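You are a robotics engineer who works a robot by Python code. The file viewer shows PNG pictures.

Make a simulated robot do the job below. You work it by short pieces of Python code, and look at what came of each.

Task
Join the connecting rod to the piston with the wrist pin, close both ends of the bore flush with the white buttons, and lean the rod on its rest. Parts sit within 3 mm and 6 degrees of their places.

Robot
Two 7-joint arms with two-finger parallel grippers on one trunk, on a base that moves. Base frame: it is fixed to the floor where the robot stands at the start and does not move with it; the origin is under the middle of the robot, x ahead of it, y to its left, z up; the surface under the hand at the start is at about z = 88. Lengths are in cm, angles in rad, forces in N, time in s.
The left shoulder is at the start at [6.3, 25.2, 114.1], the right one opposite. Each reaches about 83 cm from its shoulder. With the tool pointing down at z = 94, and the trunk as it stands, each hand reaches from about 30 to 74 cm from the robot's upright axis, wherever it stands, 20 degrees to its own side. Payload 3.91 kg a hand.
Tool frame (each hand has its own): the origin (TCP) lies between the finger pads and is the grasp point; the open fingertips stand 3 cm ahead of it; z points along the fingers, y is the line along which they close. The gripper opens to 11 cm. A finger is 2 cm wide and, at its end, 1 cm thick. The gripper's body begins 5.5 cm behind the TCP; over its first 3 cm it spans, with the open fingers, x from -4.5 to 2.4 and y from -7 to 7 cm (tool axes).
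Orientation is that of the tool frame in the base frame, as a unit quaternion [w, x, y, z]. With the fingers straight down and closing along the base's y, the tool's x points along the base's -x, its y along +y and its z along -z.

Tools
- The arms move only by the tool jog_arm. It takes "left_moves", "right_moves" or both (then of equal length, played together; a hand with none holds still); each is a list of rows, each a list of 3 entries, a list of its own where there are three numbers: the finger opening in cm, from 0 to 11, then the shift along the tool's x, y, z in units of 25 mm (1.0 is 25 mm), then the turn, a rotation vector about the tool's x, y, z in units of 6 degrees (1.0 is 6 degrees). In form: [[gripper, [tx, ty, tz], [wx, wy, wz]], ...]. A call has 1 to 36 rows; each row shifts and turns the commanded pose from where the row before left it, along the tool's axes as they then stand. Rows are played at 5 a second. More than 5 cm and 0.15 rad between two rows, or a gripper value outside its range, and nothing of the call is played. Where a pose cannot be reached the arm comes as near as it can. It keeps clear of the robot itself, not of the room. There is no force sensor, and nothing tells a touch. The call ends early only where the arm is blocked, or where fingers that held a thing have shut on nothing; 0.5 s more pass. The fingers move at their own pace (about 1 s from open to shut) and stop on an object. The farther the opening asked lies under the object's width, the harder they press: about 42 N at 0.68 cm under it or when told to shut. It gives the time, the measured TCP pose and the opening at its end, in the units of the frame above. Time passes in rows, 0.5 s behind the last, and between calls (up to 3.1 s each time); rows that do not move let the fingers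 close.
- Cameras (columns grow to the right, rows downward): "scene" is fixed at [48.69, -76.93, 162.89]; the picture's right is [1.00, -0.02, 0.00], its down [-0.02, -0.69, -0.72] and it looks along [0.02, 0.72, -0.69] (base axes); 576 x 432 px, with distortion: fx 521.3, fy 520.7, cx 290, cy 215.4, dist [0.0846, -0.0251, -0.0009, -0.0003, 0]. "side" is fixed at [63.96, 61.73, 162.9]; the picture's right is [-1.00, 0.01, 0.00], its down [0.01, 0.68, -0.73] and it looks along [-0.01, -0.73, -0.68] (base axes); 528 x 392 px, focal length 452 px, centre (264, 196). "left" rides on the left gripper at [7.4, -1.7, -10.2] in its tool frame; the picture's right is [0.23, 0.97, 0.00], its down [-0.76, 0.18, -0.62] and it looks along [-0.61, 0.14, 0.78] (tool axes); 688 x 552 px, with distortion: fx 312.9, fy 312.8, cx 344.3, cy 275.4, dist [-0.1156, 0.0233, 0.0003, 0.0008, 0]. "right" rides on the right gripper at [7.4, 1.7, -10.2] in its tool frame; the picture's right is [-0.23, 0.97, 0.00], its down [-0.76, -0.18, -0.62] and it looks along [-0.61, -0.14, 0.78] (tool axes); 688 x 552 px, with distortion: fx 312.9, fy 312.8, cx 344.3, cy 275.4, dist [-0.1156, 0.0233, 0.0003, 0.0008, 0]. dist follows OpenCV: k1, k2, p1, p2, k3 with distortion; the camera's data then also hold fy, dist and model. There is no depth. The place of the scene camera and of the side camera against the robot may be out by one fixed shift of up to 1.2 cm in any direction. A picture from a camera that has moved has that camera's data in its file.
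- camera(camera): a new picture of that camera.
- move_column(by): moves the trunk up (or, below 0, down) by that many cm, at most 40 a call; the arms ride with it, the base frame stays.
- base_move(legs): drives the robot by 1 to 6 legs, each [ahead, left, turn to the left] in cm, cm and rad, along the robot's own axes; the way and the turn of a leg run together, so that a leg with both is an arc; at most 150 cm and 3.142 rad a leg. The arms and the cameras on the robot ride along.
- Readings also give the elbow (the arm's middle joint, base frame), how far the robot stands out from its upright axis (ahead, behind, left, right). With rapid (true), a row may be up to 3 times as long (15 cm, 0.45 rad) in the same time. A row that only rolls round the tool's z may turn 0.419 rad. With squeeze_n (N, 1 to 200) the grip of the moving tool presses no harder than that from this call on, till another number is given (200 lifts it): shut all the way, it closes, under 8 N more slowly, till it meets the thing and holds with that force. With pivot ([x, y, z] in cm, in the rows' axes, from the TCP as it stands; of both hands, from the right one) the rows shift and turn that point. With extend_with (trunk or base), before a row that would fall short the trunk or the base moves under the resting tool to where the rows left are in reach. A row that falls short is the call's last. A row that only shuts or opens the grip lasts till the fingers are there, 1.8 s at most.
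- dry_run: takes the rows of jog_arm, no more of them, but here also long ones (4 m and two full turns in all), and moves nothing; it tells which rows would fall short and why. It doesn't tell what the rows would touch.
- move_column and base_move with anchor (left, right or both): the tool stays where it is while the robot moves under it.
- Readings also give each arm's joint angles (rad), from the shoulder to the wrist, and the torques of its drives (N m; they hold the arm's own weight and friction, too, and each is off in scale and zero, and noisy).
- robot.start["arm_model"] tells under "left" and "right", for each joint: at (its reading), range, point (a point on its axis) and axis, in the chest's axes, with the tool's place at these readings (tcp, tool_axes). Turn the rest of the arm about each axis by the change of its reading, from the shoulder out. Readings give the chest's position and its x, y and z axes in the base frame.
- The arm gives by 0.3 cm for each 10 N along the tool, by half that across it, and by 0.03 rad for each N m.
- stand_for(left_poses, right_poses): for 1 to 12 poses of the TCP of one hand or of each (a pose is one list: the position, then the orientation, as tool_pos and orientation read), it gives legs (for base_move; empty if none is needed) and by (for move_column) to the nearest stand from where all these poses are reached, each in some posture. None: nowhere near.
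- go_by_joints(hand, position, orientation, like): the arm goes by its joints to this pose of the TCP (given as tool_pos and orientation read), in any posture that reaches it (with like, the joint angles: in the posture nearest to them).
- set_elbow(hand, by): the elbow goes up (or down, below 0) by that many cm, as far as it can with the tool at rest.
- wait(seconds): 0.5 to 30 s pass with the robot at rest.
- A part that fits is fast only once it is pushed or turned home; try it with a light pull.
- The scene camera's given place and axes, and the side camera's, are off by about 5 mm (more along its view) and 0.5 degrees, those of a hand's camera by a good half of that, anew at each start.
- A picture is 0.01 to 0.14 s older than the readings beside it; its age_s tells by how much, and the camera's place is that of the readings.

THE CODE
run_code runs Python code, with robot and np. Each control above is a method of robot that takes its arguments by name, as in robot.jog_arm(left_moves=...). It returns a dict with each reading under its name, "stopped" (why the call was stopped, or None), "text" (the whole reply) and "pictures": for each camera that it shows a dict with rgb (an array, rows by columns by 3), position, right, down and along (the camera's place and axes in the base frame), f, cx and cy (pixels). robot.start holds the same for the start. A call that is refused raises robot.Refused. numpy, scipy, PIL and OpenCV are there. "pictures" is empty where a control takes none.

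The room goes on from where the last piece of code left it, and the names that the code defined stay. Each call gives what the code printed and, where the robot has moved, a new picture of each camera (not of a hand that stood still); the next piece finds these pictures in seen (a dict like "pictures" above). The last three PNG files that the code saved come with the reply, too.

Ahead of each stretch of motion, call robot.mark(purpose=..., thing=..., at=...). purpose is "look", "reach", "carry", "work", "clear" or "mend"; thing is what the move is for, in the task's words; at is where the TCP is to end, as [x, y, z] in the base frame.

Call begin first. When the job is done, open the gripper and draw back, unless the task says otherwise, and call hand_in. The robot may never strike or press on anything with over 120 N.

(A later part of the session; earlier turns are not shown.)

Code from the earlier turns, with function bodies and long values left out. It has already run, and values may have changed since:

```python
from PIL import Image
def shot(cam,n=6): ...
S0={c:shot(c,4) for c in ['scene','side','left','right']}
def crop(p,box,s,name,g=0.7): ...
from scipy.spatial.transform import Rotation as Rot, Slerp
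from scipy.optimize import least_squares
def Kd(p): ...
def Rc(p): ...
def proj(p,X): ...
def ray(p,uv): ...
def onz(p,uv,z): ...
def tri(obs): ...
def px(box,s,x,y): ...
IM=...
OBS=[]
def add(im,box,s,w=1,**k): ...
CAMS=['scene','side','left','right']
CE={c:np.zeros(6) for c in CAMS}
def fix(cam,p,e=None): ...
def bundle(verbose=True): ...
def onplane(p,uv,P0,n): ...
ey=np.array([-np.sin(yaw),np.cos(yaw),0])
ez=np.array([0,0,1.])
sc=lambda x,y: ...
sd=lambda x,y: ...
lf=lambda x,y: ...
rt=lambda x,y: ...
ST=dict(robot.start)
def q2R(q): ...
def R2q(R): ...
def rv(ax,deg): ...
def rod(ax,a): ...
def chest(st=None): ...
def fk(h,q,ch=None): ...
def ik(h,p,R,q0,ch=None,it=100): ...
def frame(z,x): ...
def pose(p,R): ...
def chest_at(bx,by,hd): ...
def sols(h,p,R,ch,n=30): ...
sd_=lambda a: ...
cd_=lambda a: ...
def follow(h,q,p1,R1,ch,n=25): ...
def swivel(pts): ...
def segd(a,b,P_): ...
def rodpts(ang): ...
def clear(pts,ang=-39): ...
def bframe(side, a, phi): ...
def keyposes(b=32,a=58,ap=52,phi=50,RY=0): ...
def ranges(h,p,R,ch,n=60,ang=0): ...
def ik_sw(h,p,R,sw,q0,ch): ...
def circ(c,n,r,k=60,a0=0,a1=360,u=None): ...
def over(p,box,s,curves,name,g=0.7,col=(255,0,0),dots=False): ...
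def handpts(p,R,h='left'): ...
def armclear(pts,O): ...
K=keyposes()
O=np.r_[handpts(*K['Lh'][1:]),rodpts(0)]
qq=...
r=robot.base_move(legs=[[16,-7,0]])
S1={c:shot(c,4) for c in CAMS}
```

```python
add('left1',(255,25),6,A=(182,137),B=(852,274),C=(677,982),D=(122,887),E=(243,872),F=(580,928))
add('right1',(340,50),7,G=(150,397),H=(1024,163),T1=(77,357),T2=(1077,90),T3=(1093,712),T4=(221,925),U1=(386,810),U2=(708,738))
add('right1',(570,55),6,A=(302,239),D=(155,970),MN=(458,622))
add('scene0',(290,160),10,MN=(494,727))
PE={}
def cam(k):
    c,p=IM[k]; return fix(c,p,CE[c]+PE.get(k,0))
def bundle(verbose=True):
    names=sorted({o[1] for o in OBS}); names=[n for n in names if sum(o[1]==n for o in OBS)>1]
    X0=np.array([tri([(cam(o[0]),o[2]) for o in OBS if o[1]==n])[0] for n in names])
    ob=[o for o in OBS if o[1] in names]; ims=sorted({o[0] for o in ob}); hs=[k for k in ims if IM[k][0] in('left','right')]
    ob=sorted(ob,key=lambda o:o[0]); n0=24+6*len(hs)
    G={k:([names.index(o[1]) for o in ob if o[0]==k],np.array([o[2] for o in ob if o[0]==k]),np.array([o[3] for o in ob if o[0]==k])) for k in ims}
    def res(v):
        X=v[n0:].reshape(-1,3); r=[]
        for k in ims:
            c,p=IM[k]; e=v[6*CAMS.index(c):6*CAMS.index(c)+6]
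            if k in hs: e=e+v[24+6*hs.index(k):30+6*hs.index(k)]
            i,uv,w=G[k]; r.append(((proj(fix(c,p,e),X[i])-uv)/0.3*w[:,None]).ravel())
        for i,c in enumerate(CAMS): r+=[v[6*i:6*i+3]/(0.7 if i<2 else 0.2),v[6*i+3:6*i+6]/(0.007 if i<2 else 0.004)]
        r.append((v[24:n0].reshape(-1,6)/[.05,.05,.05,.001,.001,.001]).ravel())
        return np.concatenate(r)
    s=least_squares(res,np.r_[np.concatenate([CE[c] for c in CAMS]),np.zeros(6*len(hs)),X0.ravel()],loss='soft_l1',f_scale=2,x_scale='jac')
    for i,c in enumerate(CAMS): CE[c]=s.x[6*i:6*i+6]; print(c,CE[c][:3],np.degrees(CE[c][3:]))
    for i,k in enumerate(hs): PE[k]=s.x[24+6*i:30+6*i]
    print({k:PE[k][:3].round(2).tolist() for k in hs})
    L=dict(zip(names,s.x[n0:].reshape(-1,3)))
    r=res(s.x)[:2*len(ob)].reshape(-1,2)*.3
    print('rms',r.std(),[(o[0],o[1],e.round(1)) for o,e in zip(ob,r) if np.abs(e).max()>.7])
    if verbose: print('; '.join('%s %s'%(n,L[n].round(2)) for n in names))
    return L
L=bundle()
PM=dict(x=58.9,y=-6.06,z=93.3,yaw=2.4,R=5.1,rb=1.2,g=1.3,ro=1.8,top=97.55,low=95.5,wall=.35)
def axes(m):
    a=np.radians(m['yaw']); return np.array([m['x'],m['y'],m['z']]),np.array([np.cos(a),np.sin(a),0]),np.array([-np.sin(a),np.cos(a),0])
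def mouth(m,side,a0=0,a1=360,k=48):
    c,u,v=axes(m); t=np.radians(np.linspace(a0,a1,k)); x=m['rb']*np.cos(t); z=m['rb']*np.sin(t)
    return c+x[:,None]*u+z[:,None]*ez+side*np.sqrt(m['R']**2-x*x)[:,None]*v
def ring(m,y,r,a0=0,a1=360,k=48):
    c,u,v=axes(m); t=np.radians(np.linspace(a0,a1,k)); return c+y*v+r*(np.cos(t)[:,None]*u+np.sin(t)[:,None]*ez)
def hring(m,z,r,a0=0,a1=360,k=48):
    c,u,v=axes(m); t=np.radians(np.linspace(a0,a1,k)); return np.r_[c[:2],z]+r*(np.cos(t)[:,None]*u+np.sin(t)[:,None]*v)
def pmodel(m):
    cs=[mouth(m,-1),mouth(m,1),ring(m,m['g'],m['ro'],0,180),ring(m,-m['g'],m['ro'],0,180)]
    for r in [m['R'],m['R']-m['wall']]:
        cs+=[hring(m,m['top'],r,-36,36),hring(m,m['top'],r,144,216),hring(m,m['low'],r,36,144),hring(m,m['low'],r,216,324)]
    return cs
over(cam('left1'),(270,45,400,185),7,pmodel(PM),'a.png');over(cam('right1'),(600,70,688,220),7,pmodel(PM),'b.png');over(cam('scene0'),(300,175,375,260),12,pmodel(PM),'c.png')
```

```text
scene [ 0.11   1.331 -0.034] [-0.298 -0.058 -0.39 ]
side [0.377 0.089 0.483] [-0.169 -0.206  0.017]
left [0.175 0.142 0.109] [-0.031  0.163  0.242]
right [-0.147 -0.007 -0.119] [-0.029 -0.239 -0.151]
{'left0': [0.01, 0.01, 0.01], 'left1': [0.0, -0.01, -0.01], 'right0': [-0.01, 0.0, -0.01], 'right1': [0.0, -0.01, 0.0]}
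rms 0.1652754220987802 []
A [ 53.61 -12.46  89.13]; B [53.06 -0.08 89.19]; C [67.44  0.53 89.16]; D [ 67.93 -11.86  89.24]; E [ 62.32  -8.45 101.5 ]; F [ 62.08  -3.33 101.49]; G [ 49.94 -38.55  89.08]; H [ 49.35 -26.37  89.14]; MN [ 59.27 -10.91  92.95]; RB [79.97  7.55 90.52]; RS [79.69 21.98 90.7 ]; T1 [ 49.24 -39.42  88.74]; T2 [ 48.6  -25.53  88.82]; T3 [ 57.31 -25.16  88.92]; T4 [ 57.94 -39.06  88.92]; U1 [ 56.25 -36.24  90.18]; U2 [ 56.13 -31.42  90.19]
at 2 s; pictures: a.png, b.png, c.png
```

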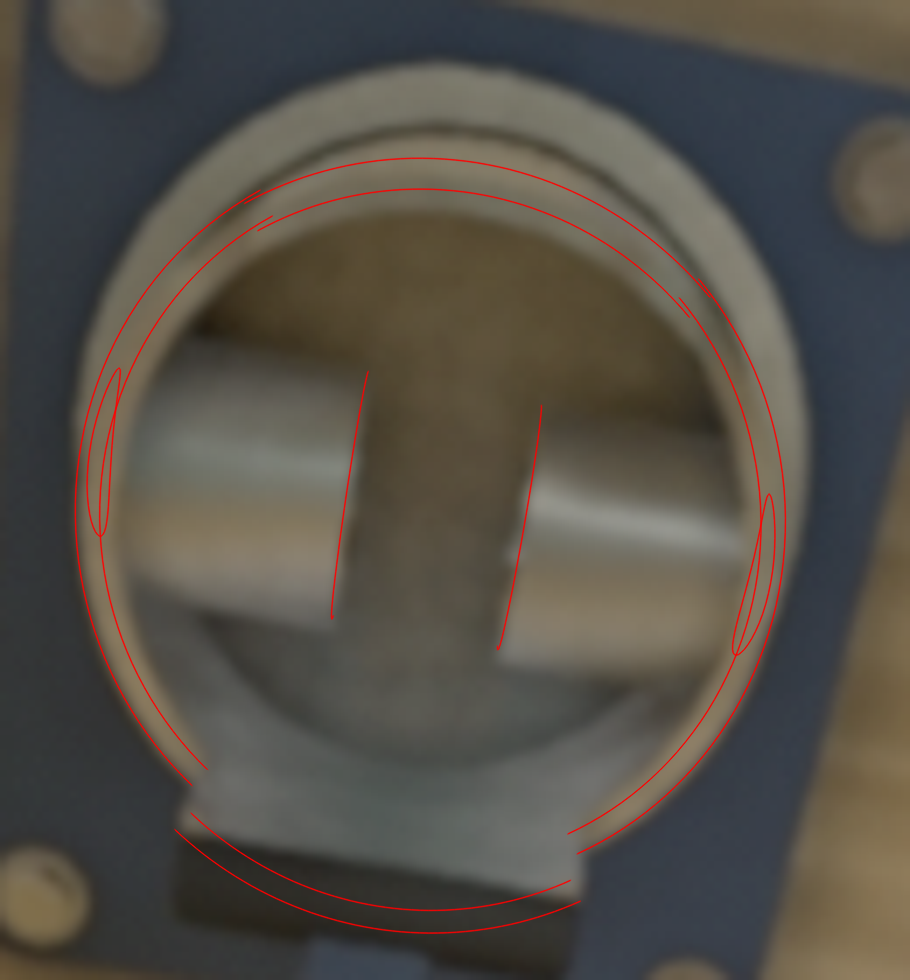

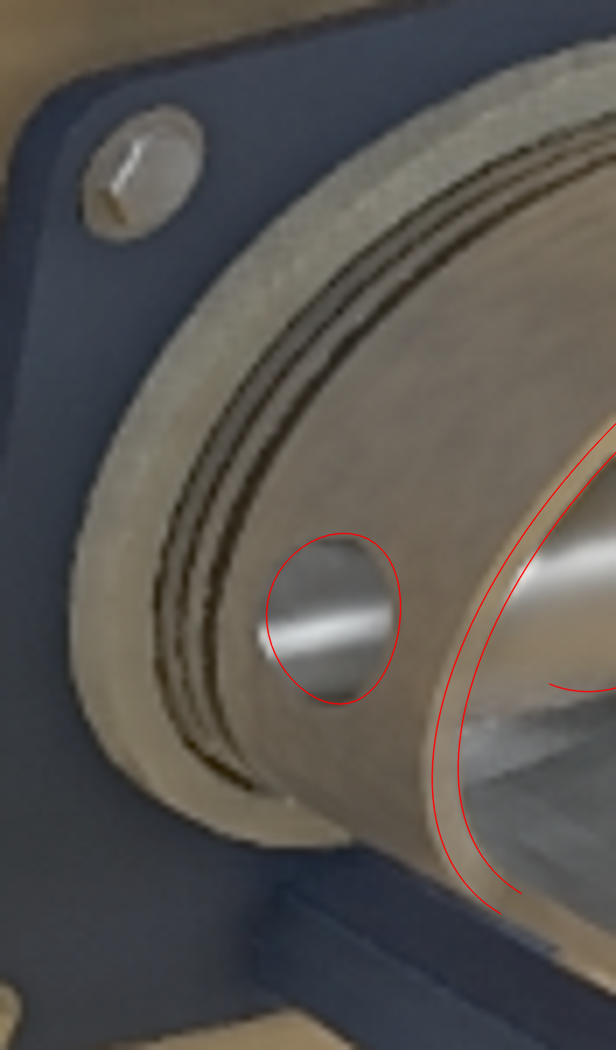

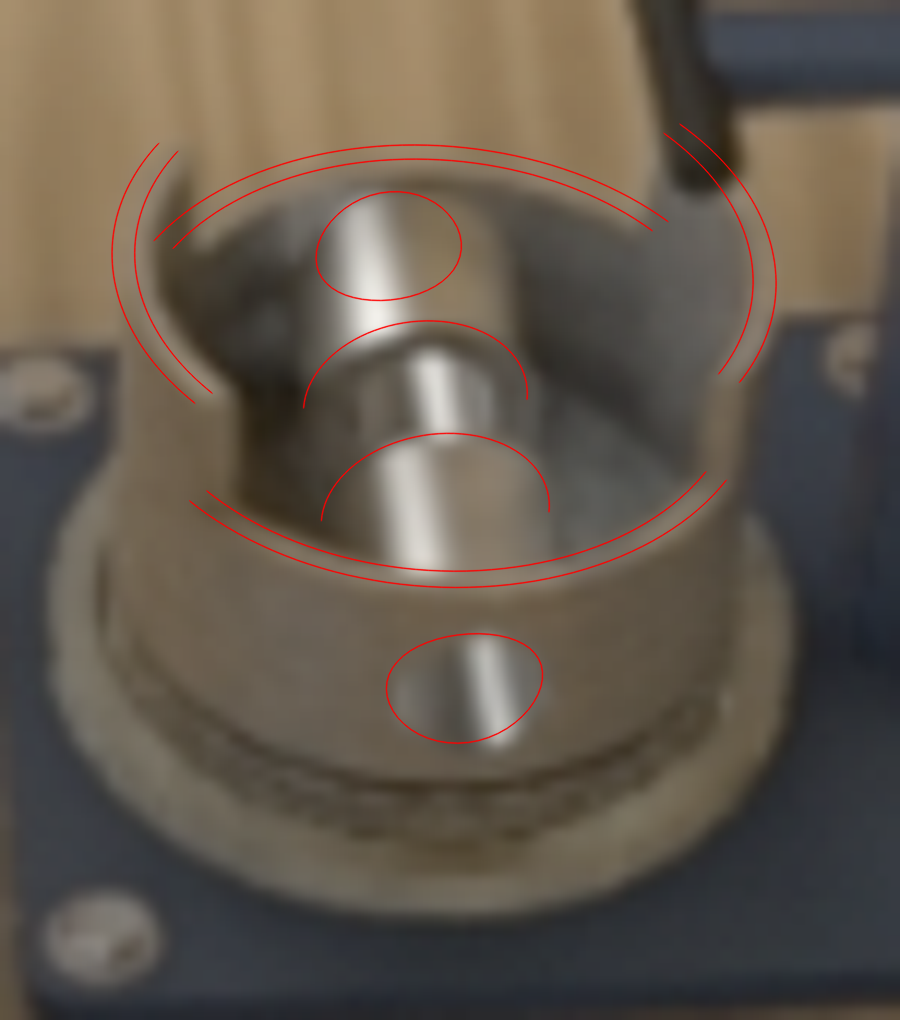

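```python
from scipy.ndimage import map_coordinates, gaussian_filter
def edges(p,uv,win=1.5,sig=0.5,pol=0):
    if 'g' not in p or p.get('gs')!=sig:
        g=np.stack([gaussian_filter(255*(p['rgb'][...,c]/255.)**.8,sig) for c in range(3)])
    t=np.gradient(uv,axis=0); t/=np.linalg.norm(t,axis=1)[:,None]+1e-9; n=np.c_[-t[:,1],t[:,0]]
    s=np.arange(-win-.1,win+.11,.1); pts=uv[:,None]+s[None,:,None]*n[:,None]
    lo=np.maximum(pts.reshape(-1,2).min(0).astype(int)-6,0); hi=pts.reshape(-1,2).max(0).astype(int)+7
    v=np.stack([map_coordinates(g[c][lo[1]:hi[1],lo[0]:hi[0]],[pts[...,1]-lo[1],pts[...,0]-lo[0]],order=3,mode='nearest') for c in range(3)])
    d=np.gradient(v,.1,axis=2); G=np.linalg.norm(d,axis=0) if pol==0 else np.maximum(pol*d.sum(0)/1.73,0)
    i=G.argmax(1); ok=(i>1)&(i<len(s)-2); st=G.max(1)
    H_,W_=p['rgb'].shape[:2]; ok&=(uv[:,0]>2)&(uv[:,0]<W_-3)&(uv[:,1]>2)&(uv[:,1]<H_-3)
    return uv+s[i][:,None]*n,n,ok*np.minimum(st/12,1)
def fit(m,keys,items,its=(2,1.5,1.2),prior={},show=True):
    m=dict(m)
    for win in its:
        E=[edges(it[0],proj(it[0],it[1](m)),win,pol=it[2] if len(it)>2 else 0) for it in items]
        def res(v,sep=False):
            mm=dict(m); mm.update(zip(keys,v))
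            r=[((proj(it[0],it[1](mm))-e)*n).sum(1)*w for it,(e,n,w) in zip(items,E)]
            if sep: return r
            return np.concatenate(r+[np.array([(mm[k]-a)/s*.3 for k,(a,s) in prior.items()])])
        s=least_squares(res,[m[k] for k in keys],loss='soft_l1',f_scale=.3); m.update(zip(keys,[float(x) for x in s.x]))
    if show: print({k:round(m[k],3) for k in keys}); print(' res',['%.2f/%.2f'%(r.mean(),r.std()) for r in res(s.x,True)])
    return m
def pitems():
    l1,r1,s0,d0,l0,r0=[cam(k) for k in ['left1','right1','scene0','side0','left0','right0']]
    return [(l1,lambda m:ring(m,m['g'],m['ro'],10,170,20)),(l1,lambda m:ring(m,-m['g'],m['ro'],10,170,20)),
     (l1,lambda m:hring(m,m['top'],m['R']-m['wall'],148,212,20)),(l1,lambda m:hring(m,m['low'],m['R'],40,70,12)),(l1,lambda m:hring(m,m['low'],m['R'],280,320,12)),
     (r1,lambda m:mouth(m,-1)),(r1,lambda m:hring(m,m['low'],m['R']-m['wall'],235,300,20)),
     (s0,lambda m:mouth(m,-1)),(d0,lambda m:mouth(m,1)),(s0,lambda m:hring(m,m['low'],m['R']-m['wall'],225,315,20)),(s0,lambda m:hring(m,m['low'],m['R']-m['wall'],45,135,20)),
     (d0,lambda m:hring(m,m['low'],m['R']-m['wall'],225,315,20)),(d0,lambda m:hring(m,m['low'],m['R']-m['wall'],45,135,20)),
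     (l0,lambda m:hring(m,m['low'],m['R'],40,75,12)),(l0,lambda m:hring(m,m['top'],m['R']-m['wall'],148,205,20)),(r0,lambda m:hring(m,m['top'],m['R']-m['wall'],155,205,20))]
PM.update(x=59.05,y=-6.0,z=93.1,low=95.3,top=97.4)
PM=fit(PM,list(PM),pitems())
# rod on the table
RM=dict(x=79.97,y=7.55,top=90.5,yaw=1.1,Lr=14.4,Rb=3.5,rb=2.75,Rs=1.55,rs=1.2,t=2.3,ts=2.3)
def rc(m,end,r,dz=0,a0=0,a1=360,k=40):
    a=np.radians(m['yaw']); c=np.array([m['x'],m['y'],m['top']+dz])+end*m['Lr']*np.array([-np.sin(a),np.cos(a),0]); return circ(c,ez,r,k,a0,a1)
s0,d0,l1=cam('scene0'),cam('side0'),cam('left1')
items=[(d0,lambda m:rc(m,0,m['Rb'],0,220,320)),(d0,lambda m:rc(m,0,m['Rb'],-m['t'],115,150,10)),(d0,lambda m:rc(m,0,m['rb'],-m['t'],215,320)),(d0,lambda m:rc(m,1,m['rs'])),(d0,lambda m:rc(m,1,m['Rs'],-m['t'],30,170)),
 (s0,lambda m:rc(m,1,m['rs'])),(s0,lambda m:rc(m,1,m['Rs'],0,0,160)),(s0,lambda m:rc(m,0,m['Rb'],-m['t'],220,310)),(s0,lambda m:rc(m,0,m['Rb'],0,35,68,10)),(s0,lambda m:rc(m,0,m['rb'],-m['t'],40,130)),(s0,lambda m:rc(m,0,m['Rb'],0,215,325))]
RM=fit(RM,['x','y','top','yaw','Lr','Rb','rb','Rs','rs','t'],items)
rmod=lambda m:[rc(m,e,r,dz) for e,r in [(0,m['Rb']),(0,m['rb']),(1,m['Rs']),(1,m['rs'])] for dz in [0,-m['t']]]
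over(d0,(145,255,215,365),10,rmod(RM),'a.png');over(l1,(350,230,470,305),9,rmod(RM),'b.png');over(cam('left1'),(270,45,400,185),7,pmodel(PM),'c.png')
```

```text
{'x': 58.979, 'y': -6.032, 'z': 93.15, 'yaw': 2.462, 'R': 5.12, 'rb': 1.192, 'g': 1.251, 'ro': 1.92, 'top': 97.563, 'low': 95.274, 'wall': 0.538}
 res ['0.08/0.28', '0.04/0.15', '-0.11/0.12', '-0.01/0.09', '0.06/0.13', '-0.02/0.26', '0.04/0.16', '0.01/0.31', '-0.10/0.15', '-0.04/0.21', '0.05/0.20', '0.11/0.44', '0.03/0.21', '-0.12/0.12', '0.19/0.13', '-0.08/0.27']
{'x': 79.94, 'y': 7.522, 'top': 90.512, 'yaw': 0.792, 'Lr': 14.422, 'Rb': 3.575, 'rb': 2.807, 'Rs': 1.699, 'rs': 1.119, 't': 2.231}
 res ['0.12/0.12', '0.20/0.09', '0.06/0.25', '-0.08/0.18', '0.02/0.10', '0.21/0.52', '0.10/0.58', '-0.09/0.13', '0.07/0.07', '-0.12/0.23', '-0.22/0.26']
at 2 s; pictures: a.png, b.png, c.png
```

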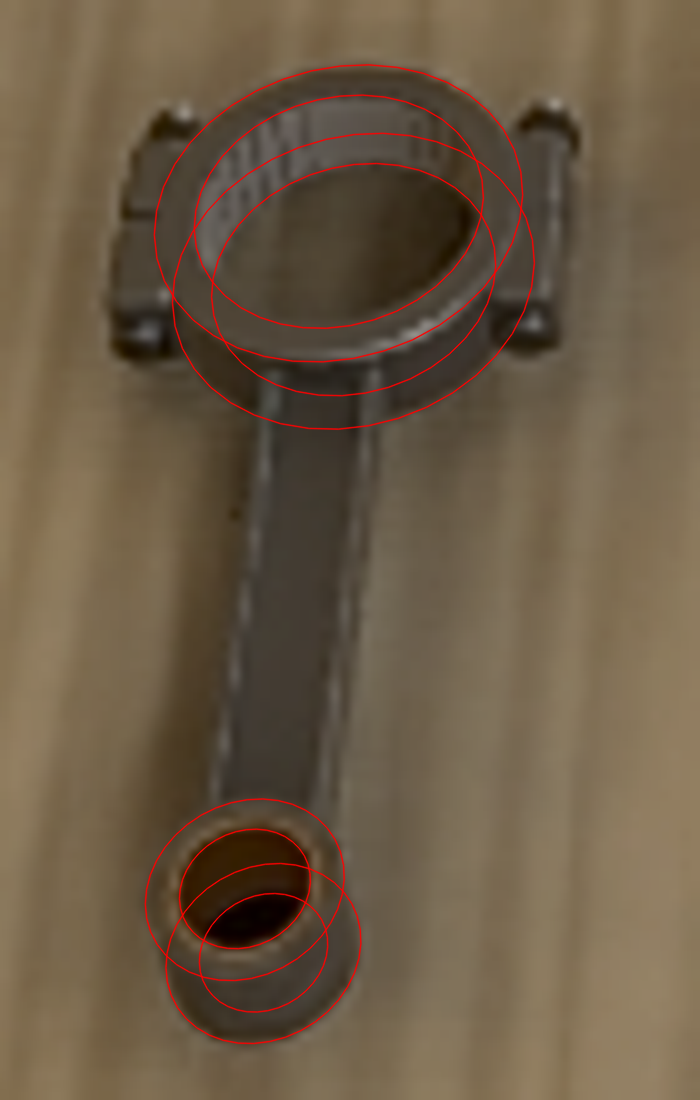

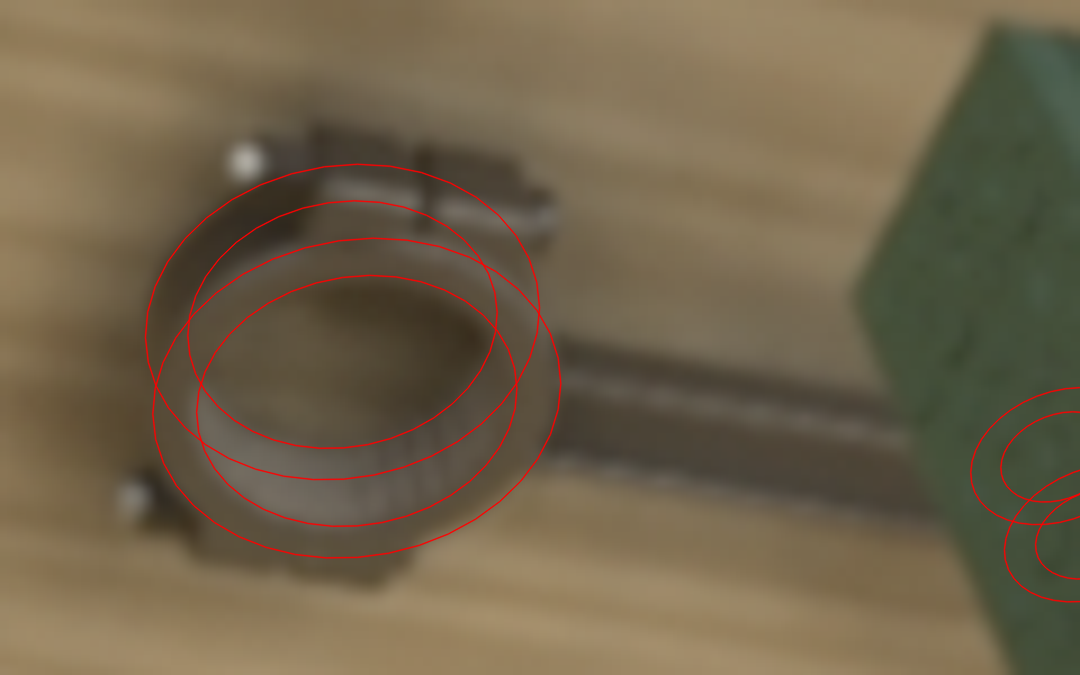

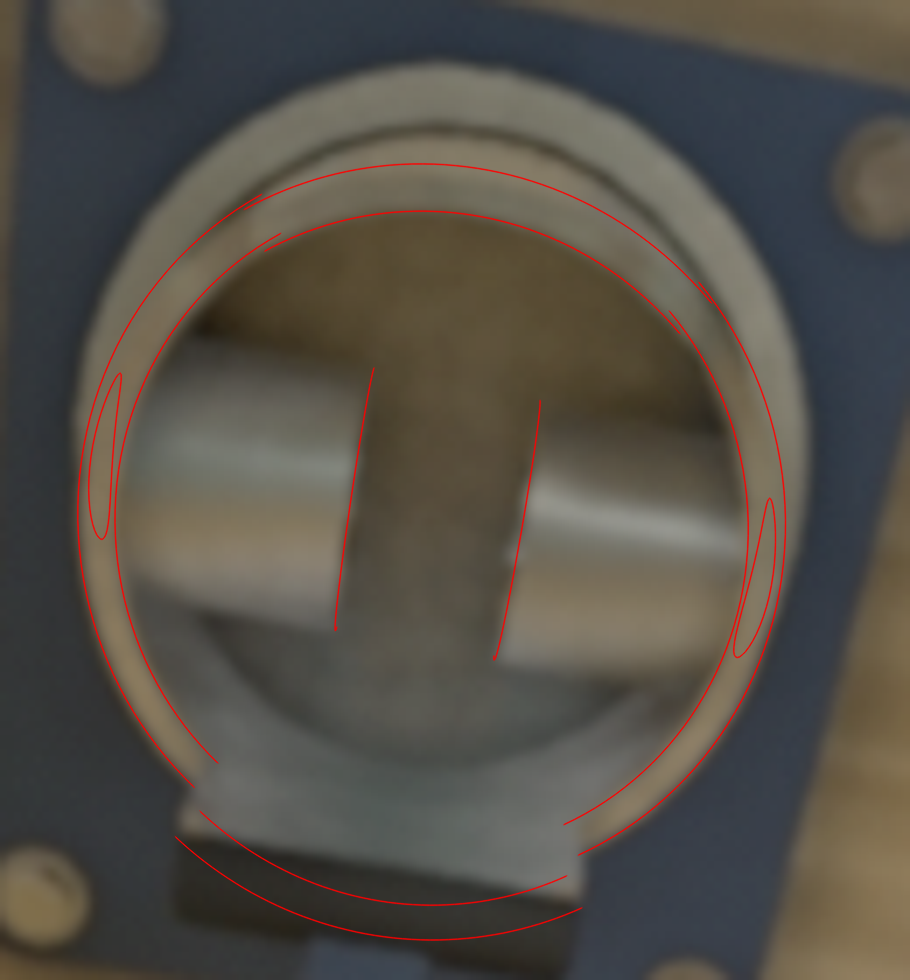

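```python
def tcp(h,st=None):
    st=st or ST; return np.array(st[h+'_tool_pos'],float),q2R(st[h+'_orientation'])
CT={}
for h in ['left','right']:
    o=[]
    for st,p in [(robot.start,robot.start['pictures'][h]),(r,r['pictures'].get(h)),(r,S1[h])]:
        if p is None: continue
        t,R=tcp(h,st); o.append((R.T@(p['position']-t),R.T@Rc(p))); print(h,o[-1][0],Rot.from_matrix(o[-1][1]).as_rotvec())
    CT[h]=o[0]
def tool_of(k,corr=True):
    h,p=IM[k]; p=fix(h,p,PE.get(k,np.zeros(6))*corr); R=Rc(p)@CT[h][1].T; return p['position']-R@CT[h][0],R
def fingers(t,R,w):
    cs=[]
    for s in [-1,1]:
        cs+=[np.array([[1,s*w/2,0],[1,s*w/2,3],[-1,s*w/2,3],[-1,s*w/2,-3]]),np.array([[1,s*w/2,3],[1,s*(w/2+1),3],[1,s*(w/2+1),1]])]
    return [t+c@R.T for c in cs]
a=over(cam('right1'),(450,170,570,310),6,fingers(*tool_of('right1'),11),None);b=over(cam('right1'),(150,220,270,360),6,fingers(*tool_of('right1'),11),None)
Image.fromarray(np.hstack([b,a])).save('a.png')
a=over(cam('left1'),(435,220,555,360),6,fingers(*tool_of('left1'),11),None);b=over(cam('left1'),(120,165,240,305),6,fingers(*tool_of('left1'),11),None)
Image.fromarray(np.hstack([b,a])).save('b.png')
f0=fingers(*tool_of('right0'),11)+fingers(*tool_of('left0'),11)
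Image.fromarray(np.hstack([over(cam('scene0'),(150,215,205,325),8,f0,None),over(cam('scene0'),(220,10,275,120),8,f0,None),over(cam('side0'),(362,80,417,190),8,f0,None)])).save('c.png')
```

```text
left [  7.374  -1.885 -10.2  ] [-0.567 -0.451  1.286]
left [  7.394  -1.925 -10.145] [-0.566 -0.45   1.287]
right [  7.386   1.844 -10.174] [-0.478 -0.603  1.726]
right [  7.456   1.835 -10.159] [-0.478 -0.602  1.726]
at 2 s; pictures: a.png, b.png, c.png
```

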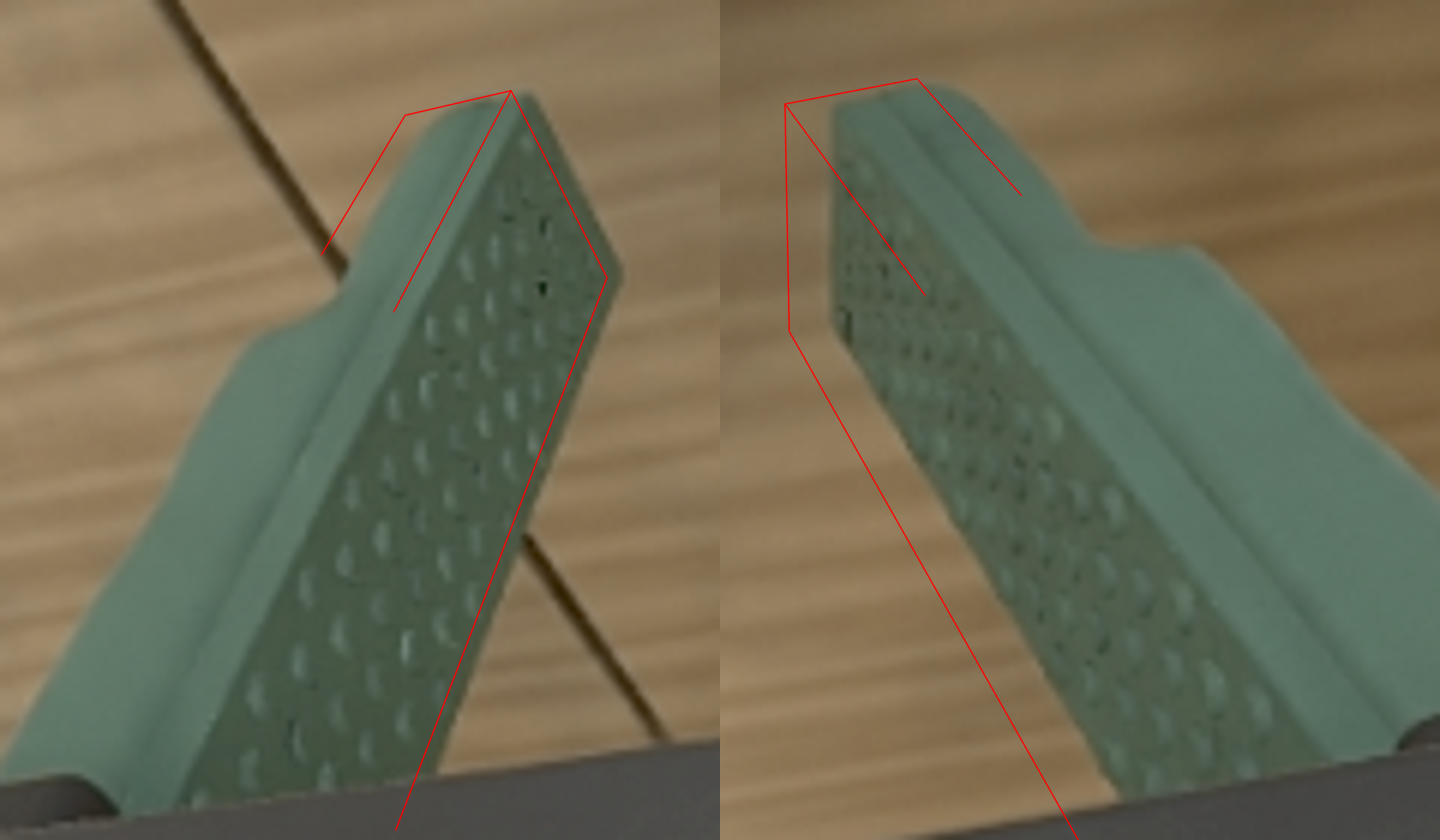

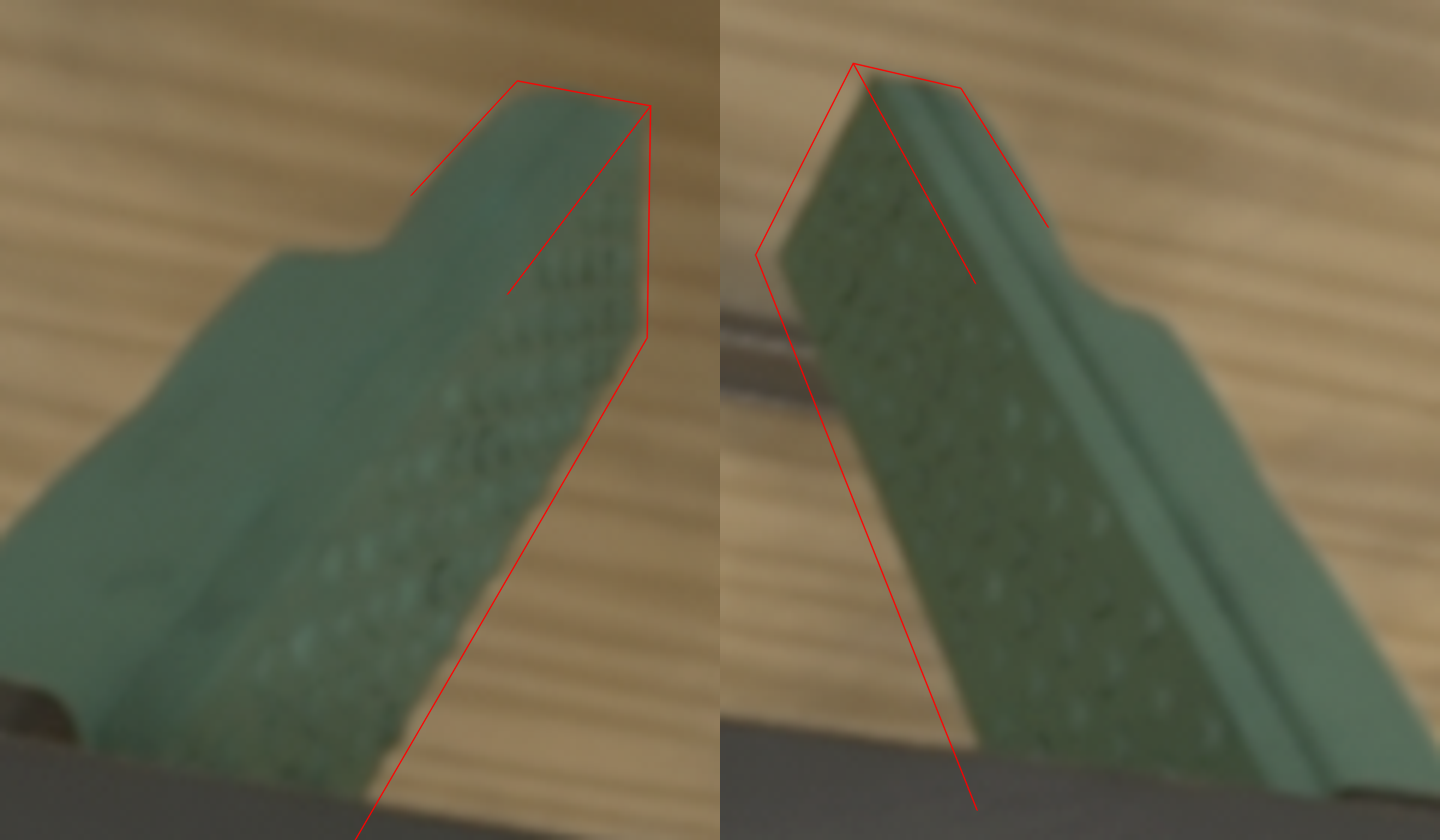

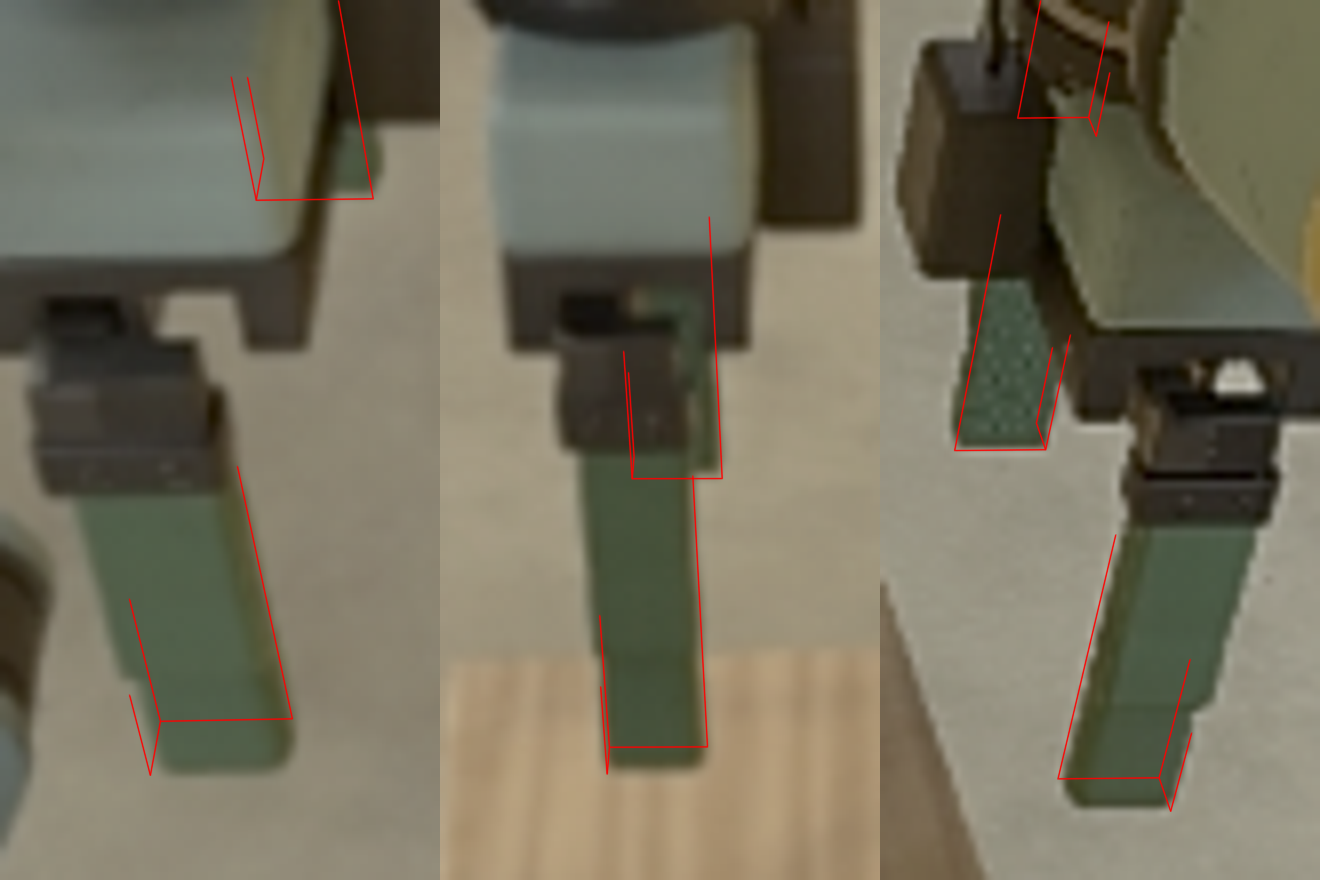

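```python
FO={'right':[((1,-1),px((150,220),6,531,94)),((-1,-1),px((150,220),6,624,273)),((1,1),px((450,170),6,113,103)),((-1,1),px((450,170),6,110,325))],
    'left':[((1,-1),px((120,165),6,645,112)),((-1,-1),px((120,165),6,640,333)),((1,1),px((435,220),6,152,72)),((-1,1),px((435,220),6,57,260))]}
CTL={'left':[],'right':[]}
def addCT(h,st,p):
    t,R=tcp(h,st); CTL[h].append((R.T@(p['position']-t),R.T@Rc(p)))
    CT[h]=(np.mean([c[0] for c in CTL[h]],0),Rot.from_matrix([c[1] for c in CTL[h]]).mean().as_matrix())
for h in CTL: addCT(h,robot.start,S0[h]); addCT(h,ST,S1[h])
FP=np.array([1,5.55,3.])
def toolcam(h,e=None):
    p=dict(S0[h]); p['position']=CT[h][0]; p['right'],p['down'],p['along']=CT[h][1].T; return fix(h,p,e)
def bundle(verbose=True):
    global FP
    names=sorted({o[1] for o in OBS}); names=[n for n in names if sum(o[1]==n for o in OBS)>1]
    X0=np.array([tri([(cam(o[0]),o[2]) for o in OBS if o[1]==n])[0] for n in names])
    ob=[o for o in OBS if o[1] in names]; ims=sorted({o[0] for o in ob}); hs=[k for k in ims if IM[k][0] in('left','right')]
    ob=sorted(ob,key=lambda o:o[0]); n0=24+6*len(hs)
    G={k:([names.index(o[1]) for o in ob if o[0]==k],np.array([o[2] for o in ob if o[0]==k]),np.array([o[3] for o in ob if o[0]==k])) for k in ims}
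    def res(v):
        X=v[n0:-3].reshape(-1,3); r=[]; f=v[-3:]
        for k in ims:
            c,p=IM[k]; e=v[6*CAMS.index(c):6*CAMS.index(c)+6]
            if k in hs: e=e+v[24+6*hs.index(k):30+6*hs.index(k)]
            i,uv,w=G[k]; r.append(((proj(fix(c,p,e),X[i])-uv)/0.3*w[:,None]).ravel())
        for h in FO:
            i=CAMS.index(h); r.append(((proj(toolcam(h,v[6*i:6*i+6]),np.array([f*[a,b,1] for (a,b),_ in FO[h]]))-np.array([u for _,u in FO[h]]))/.5).ravel())
        r.append((f-[1,5.55,3])/[.03,.1,.05])
        for i,c in enumerate(CAMS): r+=[v[6*i:6*i+3]/(0.7 if i<2 else 0.2),v[6*i+3:6*i+6]/(0.007 if i<2 else 0.004)]
        r.append((v[24:n0].reshape(-1,6)/[.04,.04,.04,.001,.001,.001]).ravel())
        return np.concatenate(r)
    s=least_squares(res,np.r_[np.concatenate([CE[c] for c in CAMS]),np.zeros(6*len(hs)),X0.ravel(),FP],loss='soft_l1',f_scale=2,x_scale='jac')
    for i,c in enumerate(CAMS): CE[c]=s.x[6*i:6*i+6]; print(c,CE[c][:3],np.degrees(CE[c][3:]))
    for i,k in enumerate(hs): PE[k]=s.x[24+6*i:30+6*i]
    FP=s.x[-3:]
    print('FP',FP,{k:PE[k][:3].round(2).tolist() for k in hs if np.abs(PE[k][:3]).max()>.04})
    L=dict(zip(names,s.x[n0:-3].reshape(-1,3)))
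    rr=res(s.x); r=rr[:2*len(ob)].reshape(-1,2)*.3
    print('rms',r.std().round(3),'fing',(rr[2*len(ob):2*len(ob)+16].std()*.5).round(2),[(o[0],o[1],e.round(1)) for o,e in zip(ob,r) if np.abs(e).max()>.7])
    if verbose: print('; '.join('%s %s'%(n,L[n].round(2)) for n in names))
    return L
L=bundle()
PM=fit(PM,list(PM),pitems())
def ritems():
    s0,d0=cam('scene0'),cam('side0')
    return [(d0,lambda m:rc(m,0,m['Rb'],0,220,320)),(d0,lambda m:rc(m,0,m['Rb'],-m['t'],115,150,10)),(d0,lambda m:rc(m,0,m['rb'],-m['t'],215,320)),(d0,lambda m:rc(m,1,m['rs'])),(d0,lambda m:rc(m,1,m['Rs'],-m['t'],30,170)),
 (s0,lambda m:rc(m,1,m['rs'])),(s0,lambda m:rc(m,1,m['Rs'],0,0,160)),(s0,lambda m:rc(m,0,m['Rb'],-m['t'],220,310)),(s0,lambda m:rc(m,0,m['Rb'],0,35,68,10)),(s0,lambda m:rc(m,0,m['rb'],-m['t'],40,130)),(s0,lambda m:rc(m,0,m['Rb'],0,215,325))]
RM=fit(RM,['x','y','top','yaw','Lr','Rb','rb','Rs','rs','t'],ritems())
from scipy.interpolate import CubicSpline, PchipInterpolator
from scipy.spatial.transform import RotationSpline
def path(way,step=2.5,ang=0.11,n=None,ease=True):
    P_=np.array([w[0] for w in way]); Rs=Rot.from_matrix([w[1] for w in way])
    d=np.maximum(np.linalg.norm(np.diff(P_,axis=0),axis=1)/step,(Rs[1:]*Rs[:-1].inv()).magnitude()/ang)+1e-3; s=np.r_[0,np.cumsum(d)]
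    n=n or max(1,int(np.ceil(s[-1]*(1.2 if ease else 1))))
    u=np.linspace(0,1,n+1)
    if ease and n>3:
        w=np.minimum(1,np.minimum(np.arange(n)+1,n-np.arange(n))/3); u=np.r_[0,np.cumsum(w)]/w.sum()
    u=np.clip(u*s[-1],0,s[-1])
    return list(zip(PchipInterpolator(s,P_)(u),Slerp(s,Rs)(u).as_matrix()))
def rows(ps,g):
    g=np.broadcast_to(g,len(ps)-1); out=[]
    for (p0,R0),(p1,R1),gg in zip(ps[:-1],ps[1:],g):
        out.append([float(gg),(R0.T@(p1-p0)/2.5).tolist(),(Rot.from_matrix(R0.T@R1).as_rotvec()/np.radians(6)).tolist()])
    return out
def upd(r):
    ST.update({k:v for k,v in r.items() if k!='pictures'})
    for h in CTL:
        if h in r['pictures']: addCT(h,r,r['pictures'][h])
def report(h,goal=None):
    t,R=tcp(h); s='%s %s w %.2f q %s tq %s elbow %s'%(h,t,ST[h+'_gripper_width'],ST[h+'_joint angles'],ST[h+'_joint torques'],ST[h+'_elbow'])
    if goal is not None: s+='\n   err %s deg %s'%((t-goal[0]).round(2),np.degrees(Rot.from_matrix(R@goal[1].T).as_rotvec()).round(2))
    print(s)
def jog(**k):
    global last
    last=robot.jog_arm(**k); upd(last); print('t',last['clock'],'stopped:',last['stopped'],'chest',last['chest position']); return last
def snap(tag,cams=CAMS,n=3):
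    for c in cams: IM[c+tag]=(c,shot(c,n))
B_=33
def rodgrasp():
    Z=rv(ez,RM['yaw']); R=Z@frame([0,sd_(B_),-cd_(B_)],[0,-1,0]); tab=RM['top']-RM['t']
    tip=np.array([RM['x'],RM['y'],tab+0.3+sd_(B_)])+Z@np.array([0,0.4,0]); return tip-3*R[:,2],R
pg,Rg=rodgrasp(); pre=(pg+[0,-1,6],Rg); print(pg,handpts(pg,Rg)[:30,2].min())
ps=path([tcp('left'),(np.array([72,0,112.]),Slerp([0,1],Rot.from_matrix([tcp('left')[1],Rg]))(0.65).as_matrix()),pre]); print(len(ps))
print(min(np.linalg.norm(handpts(*w)[:,None]-np.array([[67.5,-5.7,102.5],[62,-4,102],[65,-5.7,102]]),axis=2).min() for w in ps))
print(robot.dry_run(left_moves=rows(ps+[(pg,Rg)],11))['text'])
```

```text
scene [ 0.113  1.432 -0.367] [-0.316 -0.054 -0.423]
side [0.356 0.181 0.366] [-0.081 -0.221  0.021]
left [0.155 0.161 0.102] [0.016 0.055 0.176]
right [-0.392  0.052 -0.137] [-0.039 -0.226 -0.186]
FP [0.971 5.614 3.005] {}
rms 0.166 fing 0.22 []
A [ 53.63 -12.61  89.07]; B [53.08 -0.2  89.12]; C [67.49  0.41 89.07]; D [ 67.99 -12.01  89.19]; E [ 62.36  -8.57 101.46]; F [ 62.12  -3.43 101.45]; G [ 49.96 -38.79  89.06]; H [ 49.37 -26.58  89.09]; MN [ 59.3  -11.06  92.91]; RB [80.06  7.47 90.46]; RS [79.76 21.94 90.63]; T1 [ 49.26 -39.66  88.72]; T2 [ 48.61 -25.73  88.76]; T3 [ 57.34 -25.36  88.87]; T4 [ 57.97 -39.3   88.9 ]; U1 [ 56.28 -36.47  90.15]; U2 [ 56.16 -31.63  90.15]
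{'x': 59.016, 'y': -6.153, 'z': 93.084, 'yaw': 2.493, 'R': 5.127, 'rb': 1.196, 'g': 1.253, 'ro': 1.926, 'top': 97.524, 'low': 95.225, 'wall': 0.532}
 res ['0.07/0.28', '0.03/0.14', '-0.11/0.09', '-0.00/0.09', '0.05/0.12', '-0.02/0.25', '0.06/0.16', '-0.01/0.27', '-0.11/0.16', '-0.05/0.19', '0.06/0.20', '0.10/0.42', '0.03/0.21', '-0.10/0.13', '0.16/0.14', '-0.07/0.25']
{'x': 80.024, 'y': 7.439, 'top': 90.455, 'yaw': 0.821, 'Lr': 14.471, 'Rb': 3.583, 'rb': 2.818, 'Rs': 1.699, 'rs': 1.119, 't': 2.239}
 res ['0.13/0.11', '0.19/0.09', '0.05/0.25', '-0.09/0.18', '0.03/0.10', '0.20/0.49', '0.10/0.59', '-0.09/0.13', '0.06/0.06', '-0.12/0.23', '-0.22/0.27']
[80.041  6.206 91.577] 93.73334954105088
22
6.861055108992618
every row is in reach
at 2 s; pictures: scene, side
```

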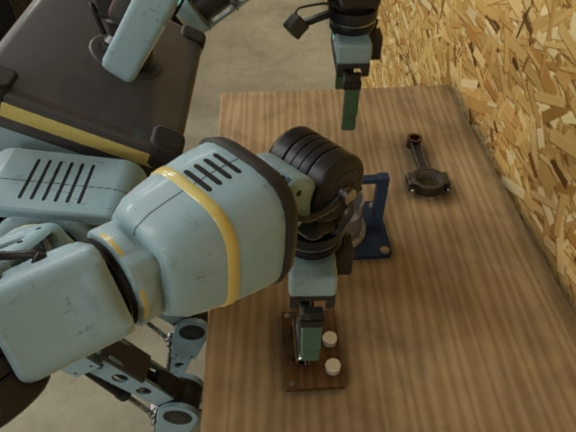

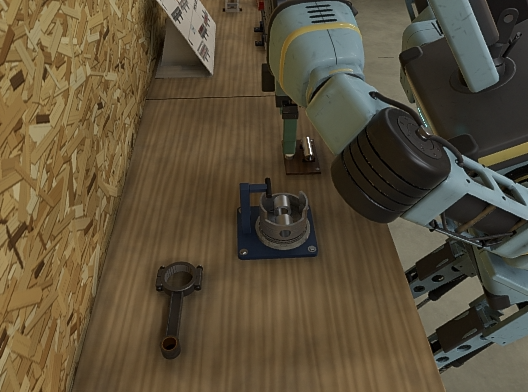

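```python
print(tri([(cam('scene0'),px((290,160),10,975,130)),(cam('left1'),px((255,25),6,415,1246)),(cam('side0'),px((225,165),10,155,250))]))
POST=np.array([[x,y,102.3] for x in [66.4,68.2] for y in [-6.7,-4.9]]+[[62,-3.4,102]])
for B_ in [33,28]:
    pg,Rg=rodgrasp(); q=np.array([2.17,0.35,-2.13,1.,-1.64,1.55,-0.94])
    for sw in [45,60,75,90,105]:
        q,m,c=ik_sw('left',pg,Rg,sw,q,chest()); print(B_,sw,q.round(2),round(m,2),armclear(fk('left',q)[2],POST).round(1))
```

```text
(array([ 67.873,  -4.828, 101.957]), [array([-0.2, -0. ]), array([ 0. , -0.2]), array([-0.3, -0.1])])
33 45 [ 2.14 -0.15 -2.34  0.63 -1.3   1.6  -0.87] 0.23 3.8
33 60 [ 2.08 -0.11 -2.1   0.63 -1.54  1.68 -0.86] 0.3 3.7
33 75 [ 2.01 -0.08 -1.85  0.63 -1.79  1.77 -0.87] 0.24 3.4
33 90 [ 1.93 -0.06 -1.61  0.63 -2.05  1.85 -0.9 ] 0.16 3.0
33 105 [ 1.85 -0.07 -1.36  0.63 -2.31  1.91 -0.95] 0.09 2.5
28 45 [ 2.19 -0.1  -2.33  0.72 -1.23  1.53 -0.86] 0.23 5.5
28 60 [ 2.11 -0.04 -2.09  0.72 -1.48  1.62 -0.84] 0.36 5.4
28 75 [ 2.03 -0.01 -1.85  0.72 -1.72  1.72 -0.84] 0.29 5.1
28 90 [ 1.95  0.   -1.6   0.72 -1.97  1.81 -0.87] 0.2 4.7
28 105 [ 1.86 -0.01 -1.35  0.72 -2.23  1.89 -0.92] 0.11 4.1
at 2 s; pictures: none, as the robot has not moved
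```

```python
B_=31
pg,Rg=rodgrasp(); pre=(pg+[0,-0.5,4.5],Rg)
ps=path([tcp('left'),(np.array([73,1,111.]),Slerp([0,1],Rot.from_matrix([tcp('left')[1],Rg]))(0.65).as_matrix()),pre])
robot.mark(purpose='reach',thing='connecting rod',at=pg.tolist())
jog(left_moves=rows(ps,11)); report('left',pre); print(last['pictures'].keys())
snap('2')
```

```text
t 6.5 stopped: None chest [20.39, -6.98, 114.99]
left [79.93  5.62 95.95] w 11.03 q [2.19, -0.086, -2.142, 0.7, -1.419, 1.691, -0.864] tq [20.18, 1.37, 3.59, -2.2, -0.52, 0.16, 0.12] elbow [54.79, 12.64, 117.62]
   err [-0.11 -0.17 -0.15] deg [-0.16  0.16 -0.19]
dict_keys([])
at 7 s; pictures: scene, left, side
```

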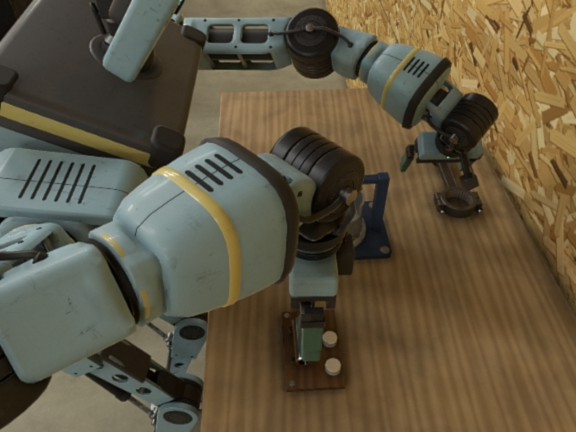

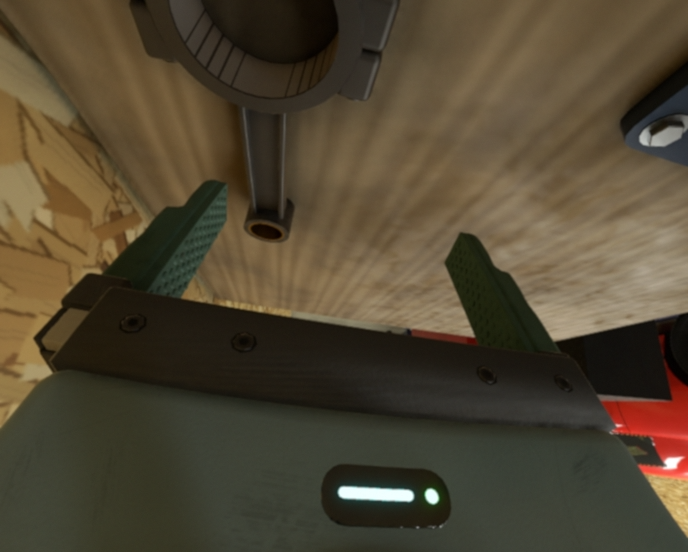

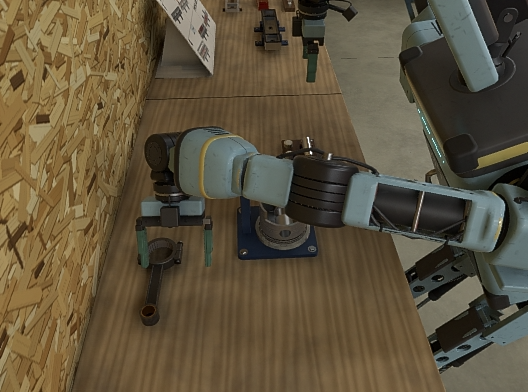

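```python
print(last['text'])
s2,d2,l2=cam('scene2'),cam('side2'),cam('left2')
a=tri([(s2,(458,201.5)),(d2,(162,249.5))]); b=tri([(d2,(149,311.5)),(l2,(266,231.5))]); print(a,b)
d=b[0]-a[0]; RM2=dict(RM); RM2.update(x=a[0][0],y=a[0][1],yaw=np.degrees(np.arctan2(-d[0],d[1]))); print(RM2)
over(l2,(110,0,430,260),4,rmod(RM2),'a.png'); over(d2,(120,225,225,335),9,rmod(RM2),'b.png')
Image.fromarray(np.clip(np.abs(IM['right2'][1]['rgb'].astype(int)-IM['right1'][1]['rgb'])*4,0,255).astype(np.uint8)).save('c.png')
```

```text
clock: 6.5
left_tool_pos: [79.93, 5.62, 95.95]
left_orientation: [-0.186, 0.685, -0.678, -0.19]
left_gripper_width: 11.03
left_joint angles: [2.19, -0.086, -2.142, 0.7, -1.419, 1.691, -0.864]
left_joint torques: [20.18, 1.37, 3.59, -2.2, -0.52, 0.16, 0.12]
left_elbow: [54.79, 12.64, 117.62]
right_tool_pos: [51.71, -40.29, 112.3]
right_orientation: [0.001, -0.001, 1.0, -0.001]
right_gripper_width: 11.0
right_joint angles: [0.312, 2.138, 0.473, 2.171, 2.19, -1.475, 0.75]
right_joint torques: [10.96, 9.84, 6.9, -5.8, 0.04, 0.01, 0.04]
right_elbow: [27.64, -59.08, 132.47]
left joints allow a turn about the tool's z of: [2.094, -3.84]
trunk travel left (down, up): [-40.4, 11.1]
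robot x, y, heading: [15.56, -6.93, 0.0]
stands out: [71.2, 28.9, 31.3, 60.6]
chest position: [20.39, -6.98, 114.99]
chest axes: [[0.8958, -0.0001, -0.4444], [0.0, 1.0, -0.0001], [0.4444, 0.0, 0.8958]]
(array([84.566,  0.27 , 89.909]), [array([-0.7,  0.1]), array([-0.7, -0.2])]) (array([84.407, 15.47 , 90.37 ]), [array([0., 0.]), array([-0.,  0.])])
{'x': np.float64(84.56614208525643), 'y': np.float64(0.2703715047363554), 'top': 90.45545870481963, 'yaw': np.float64(0.5997971649457291), 'Lr': 14.471029577698873, 'Rb': 3.582860715040164, 'rb': 2.817737900303355, 'Rs': 1.6992650654258403, 'rs': 1.1191797793200637, 't': 2.2388685674800834, 'ts': 2.3}
at 7 s; pictures: a.png, b.png, c.png
```

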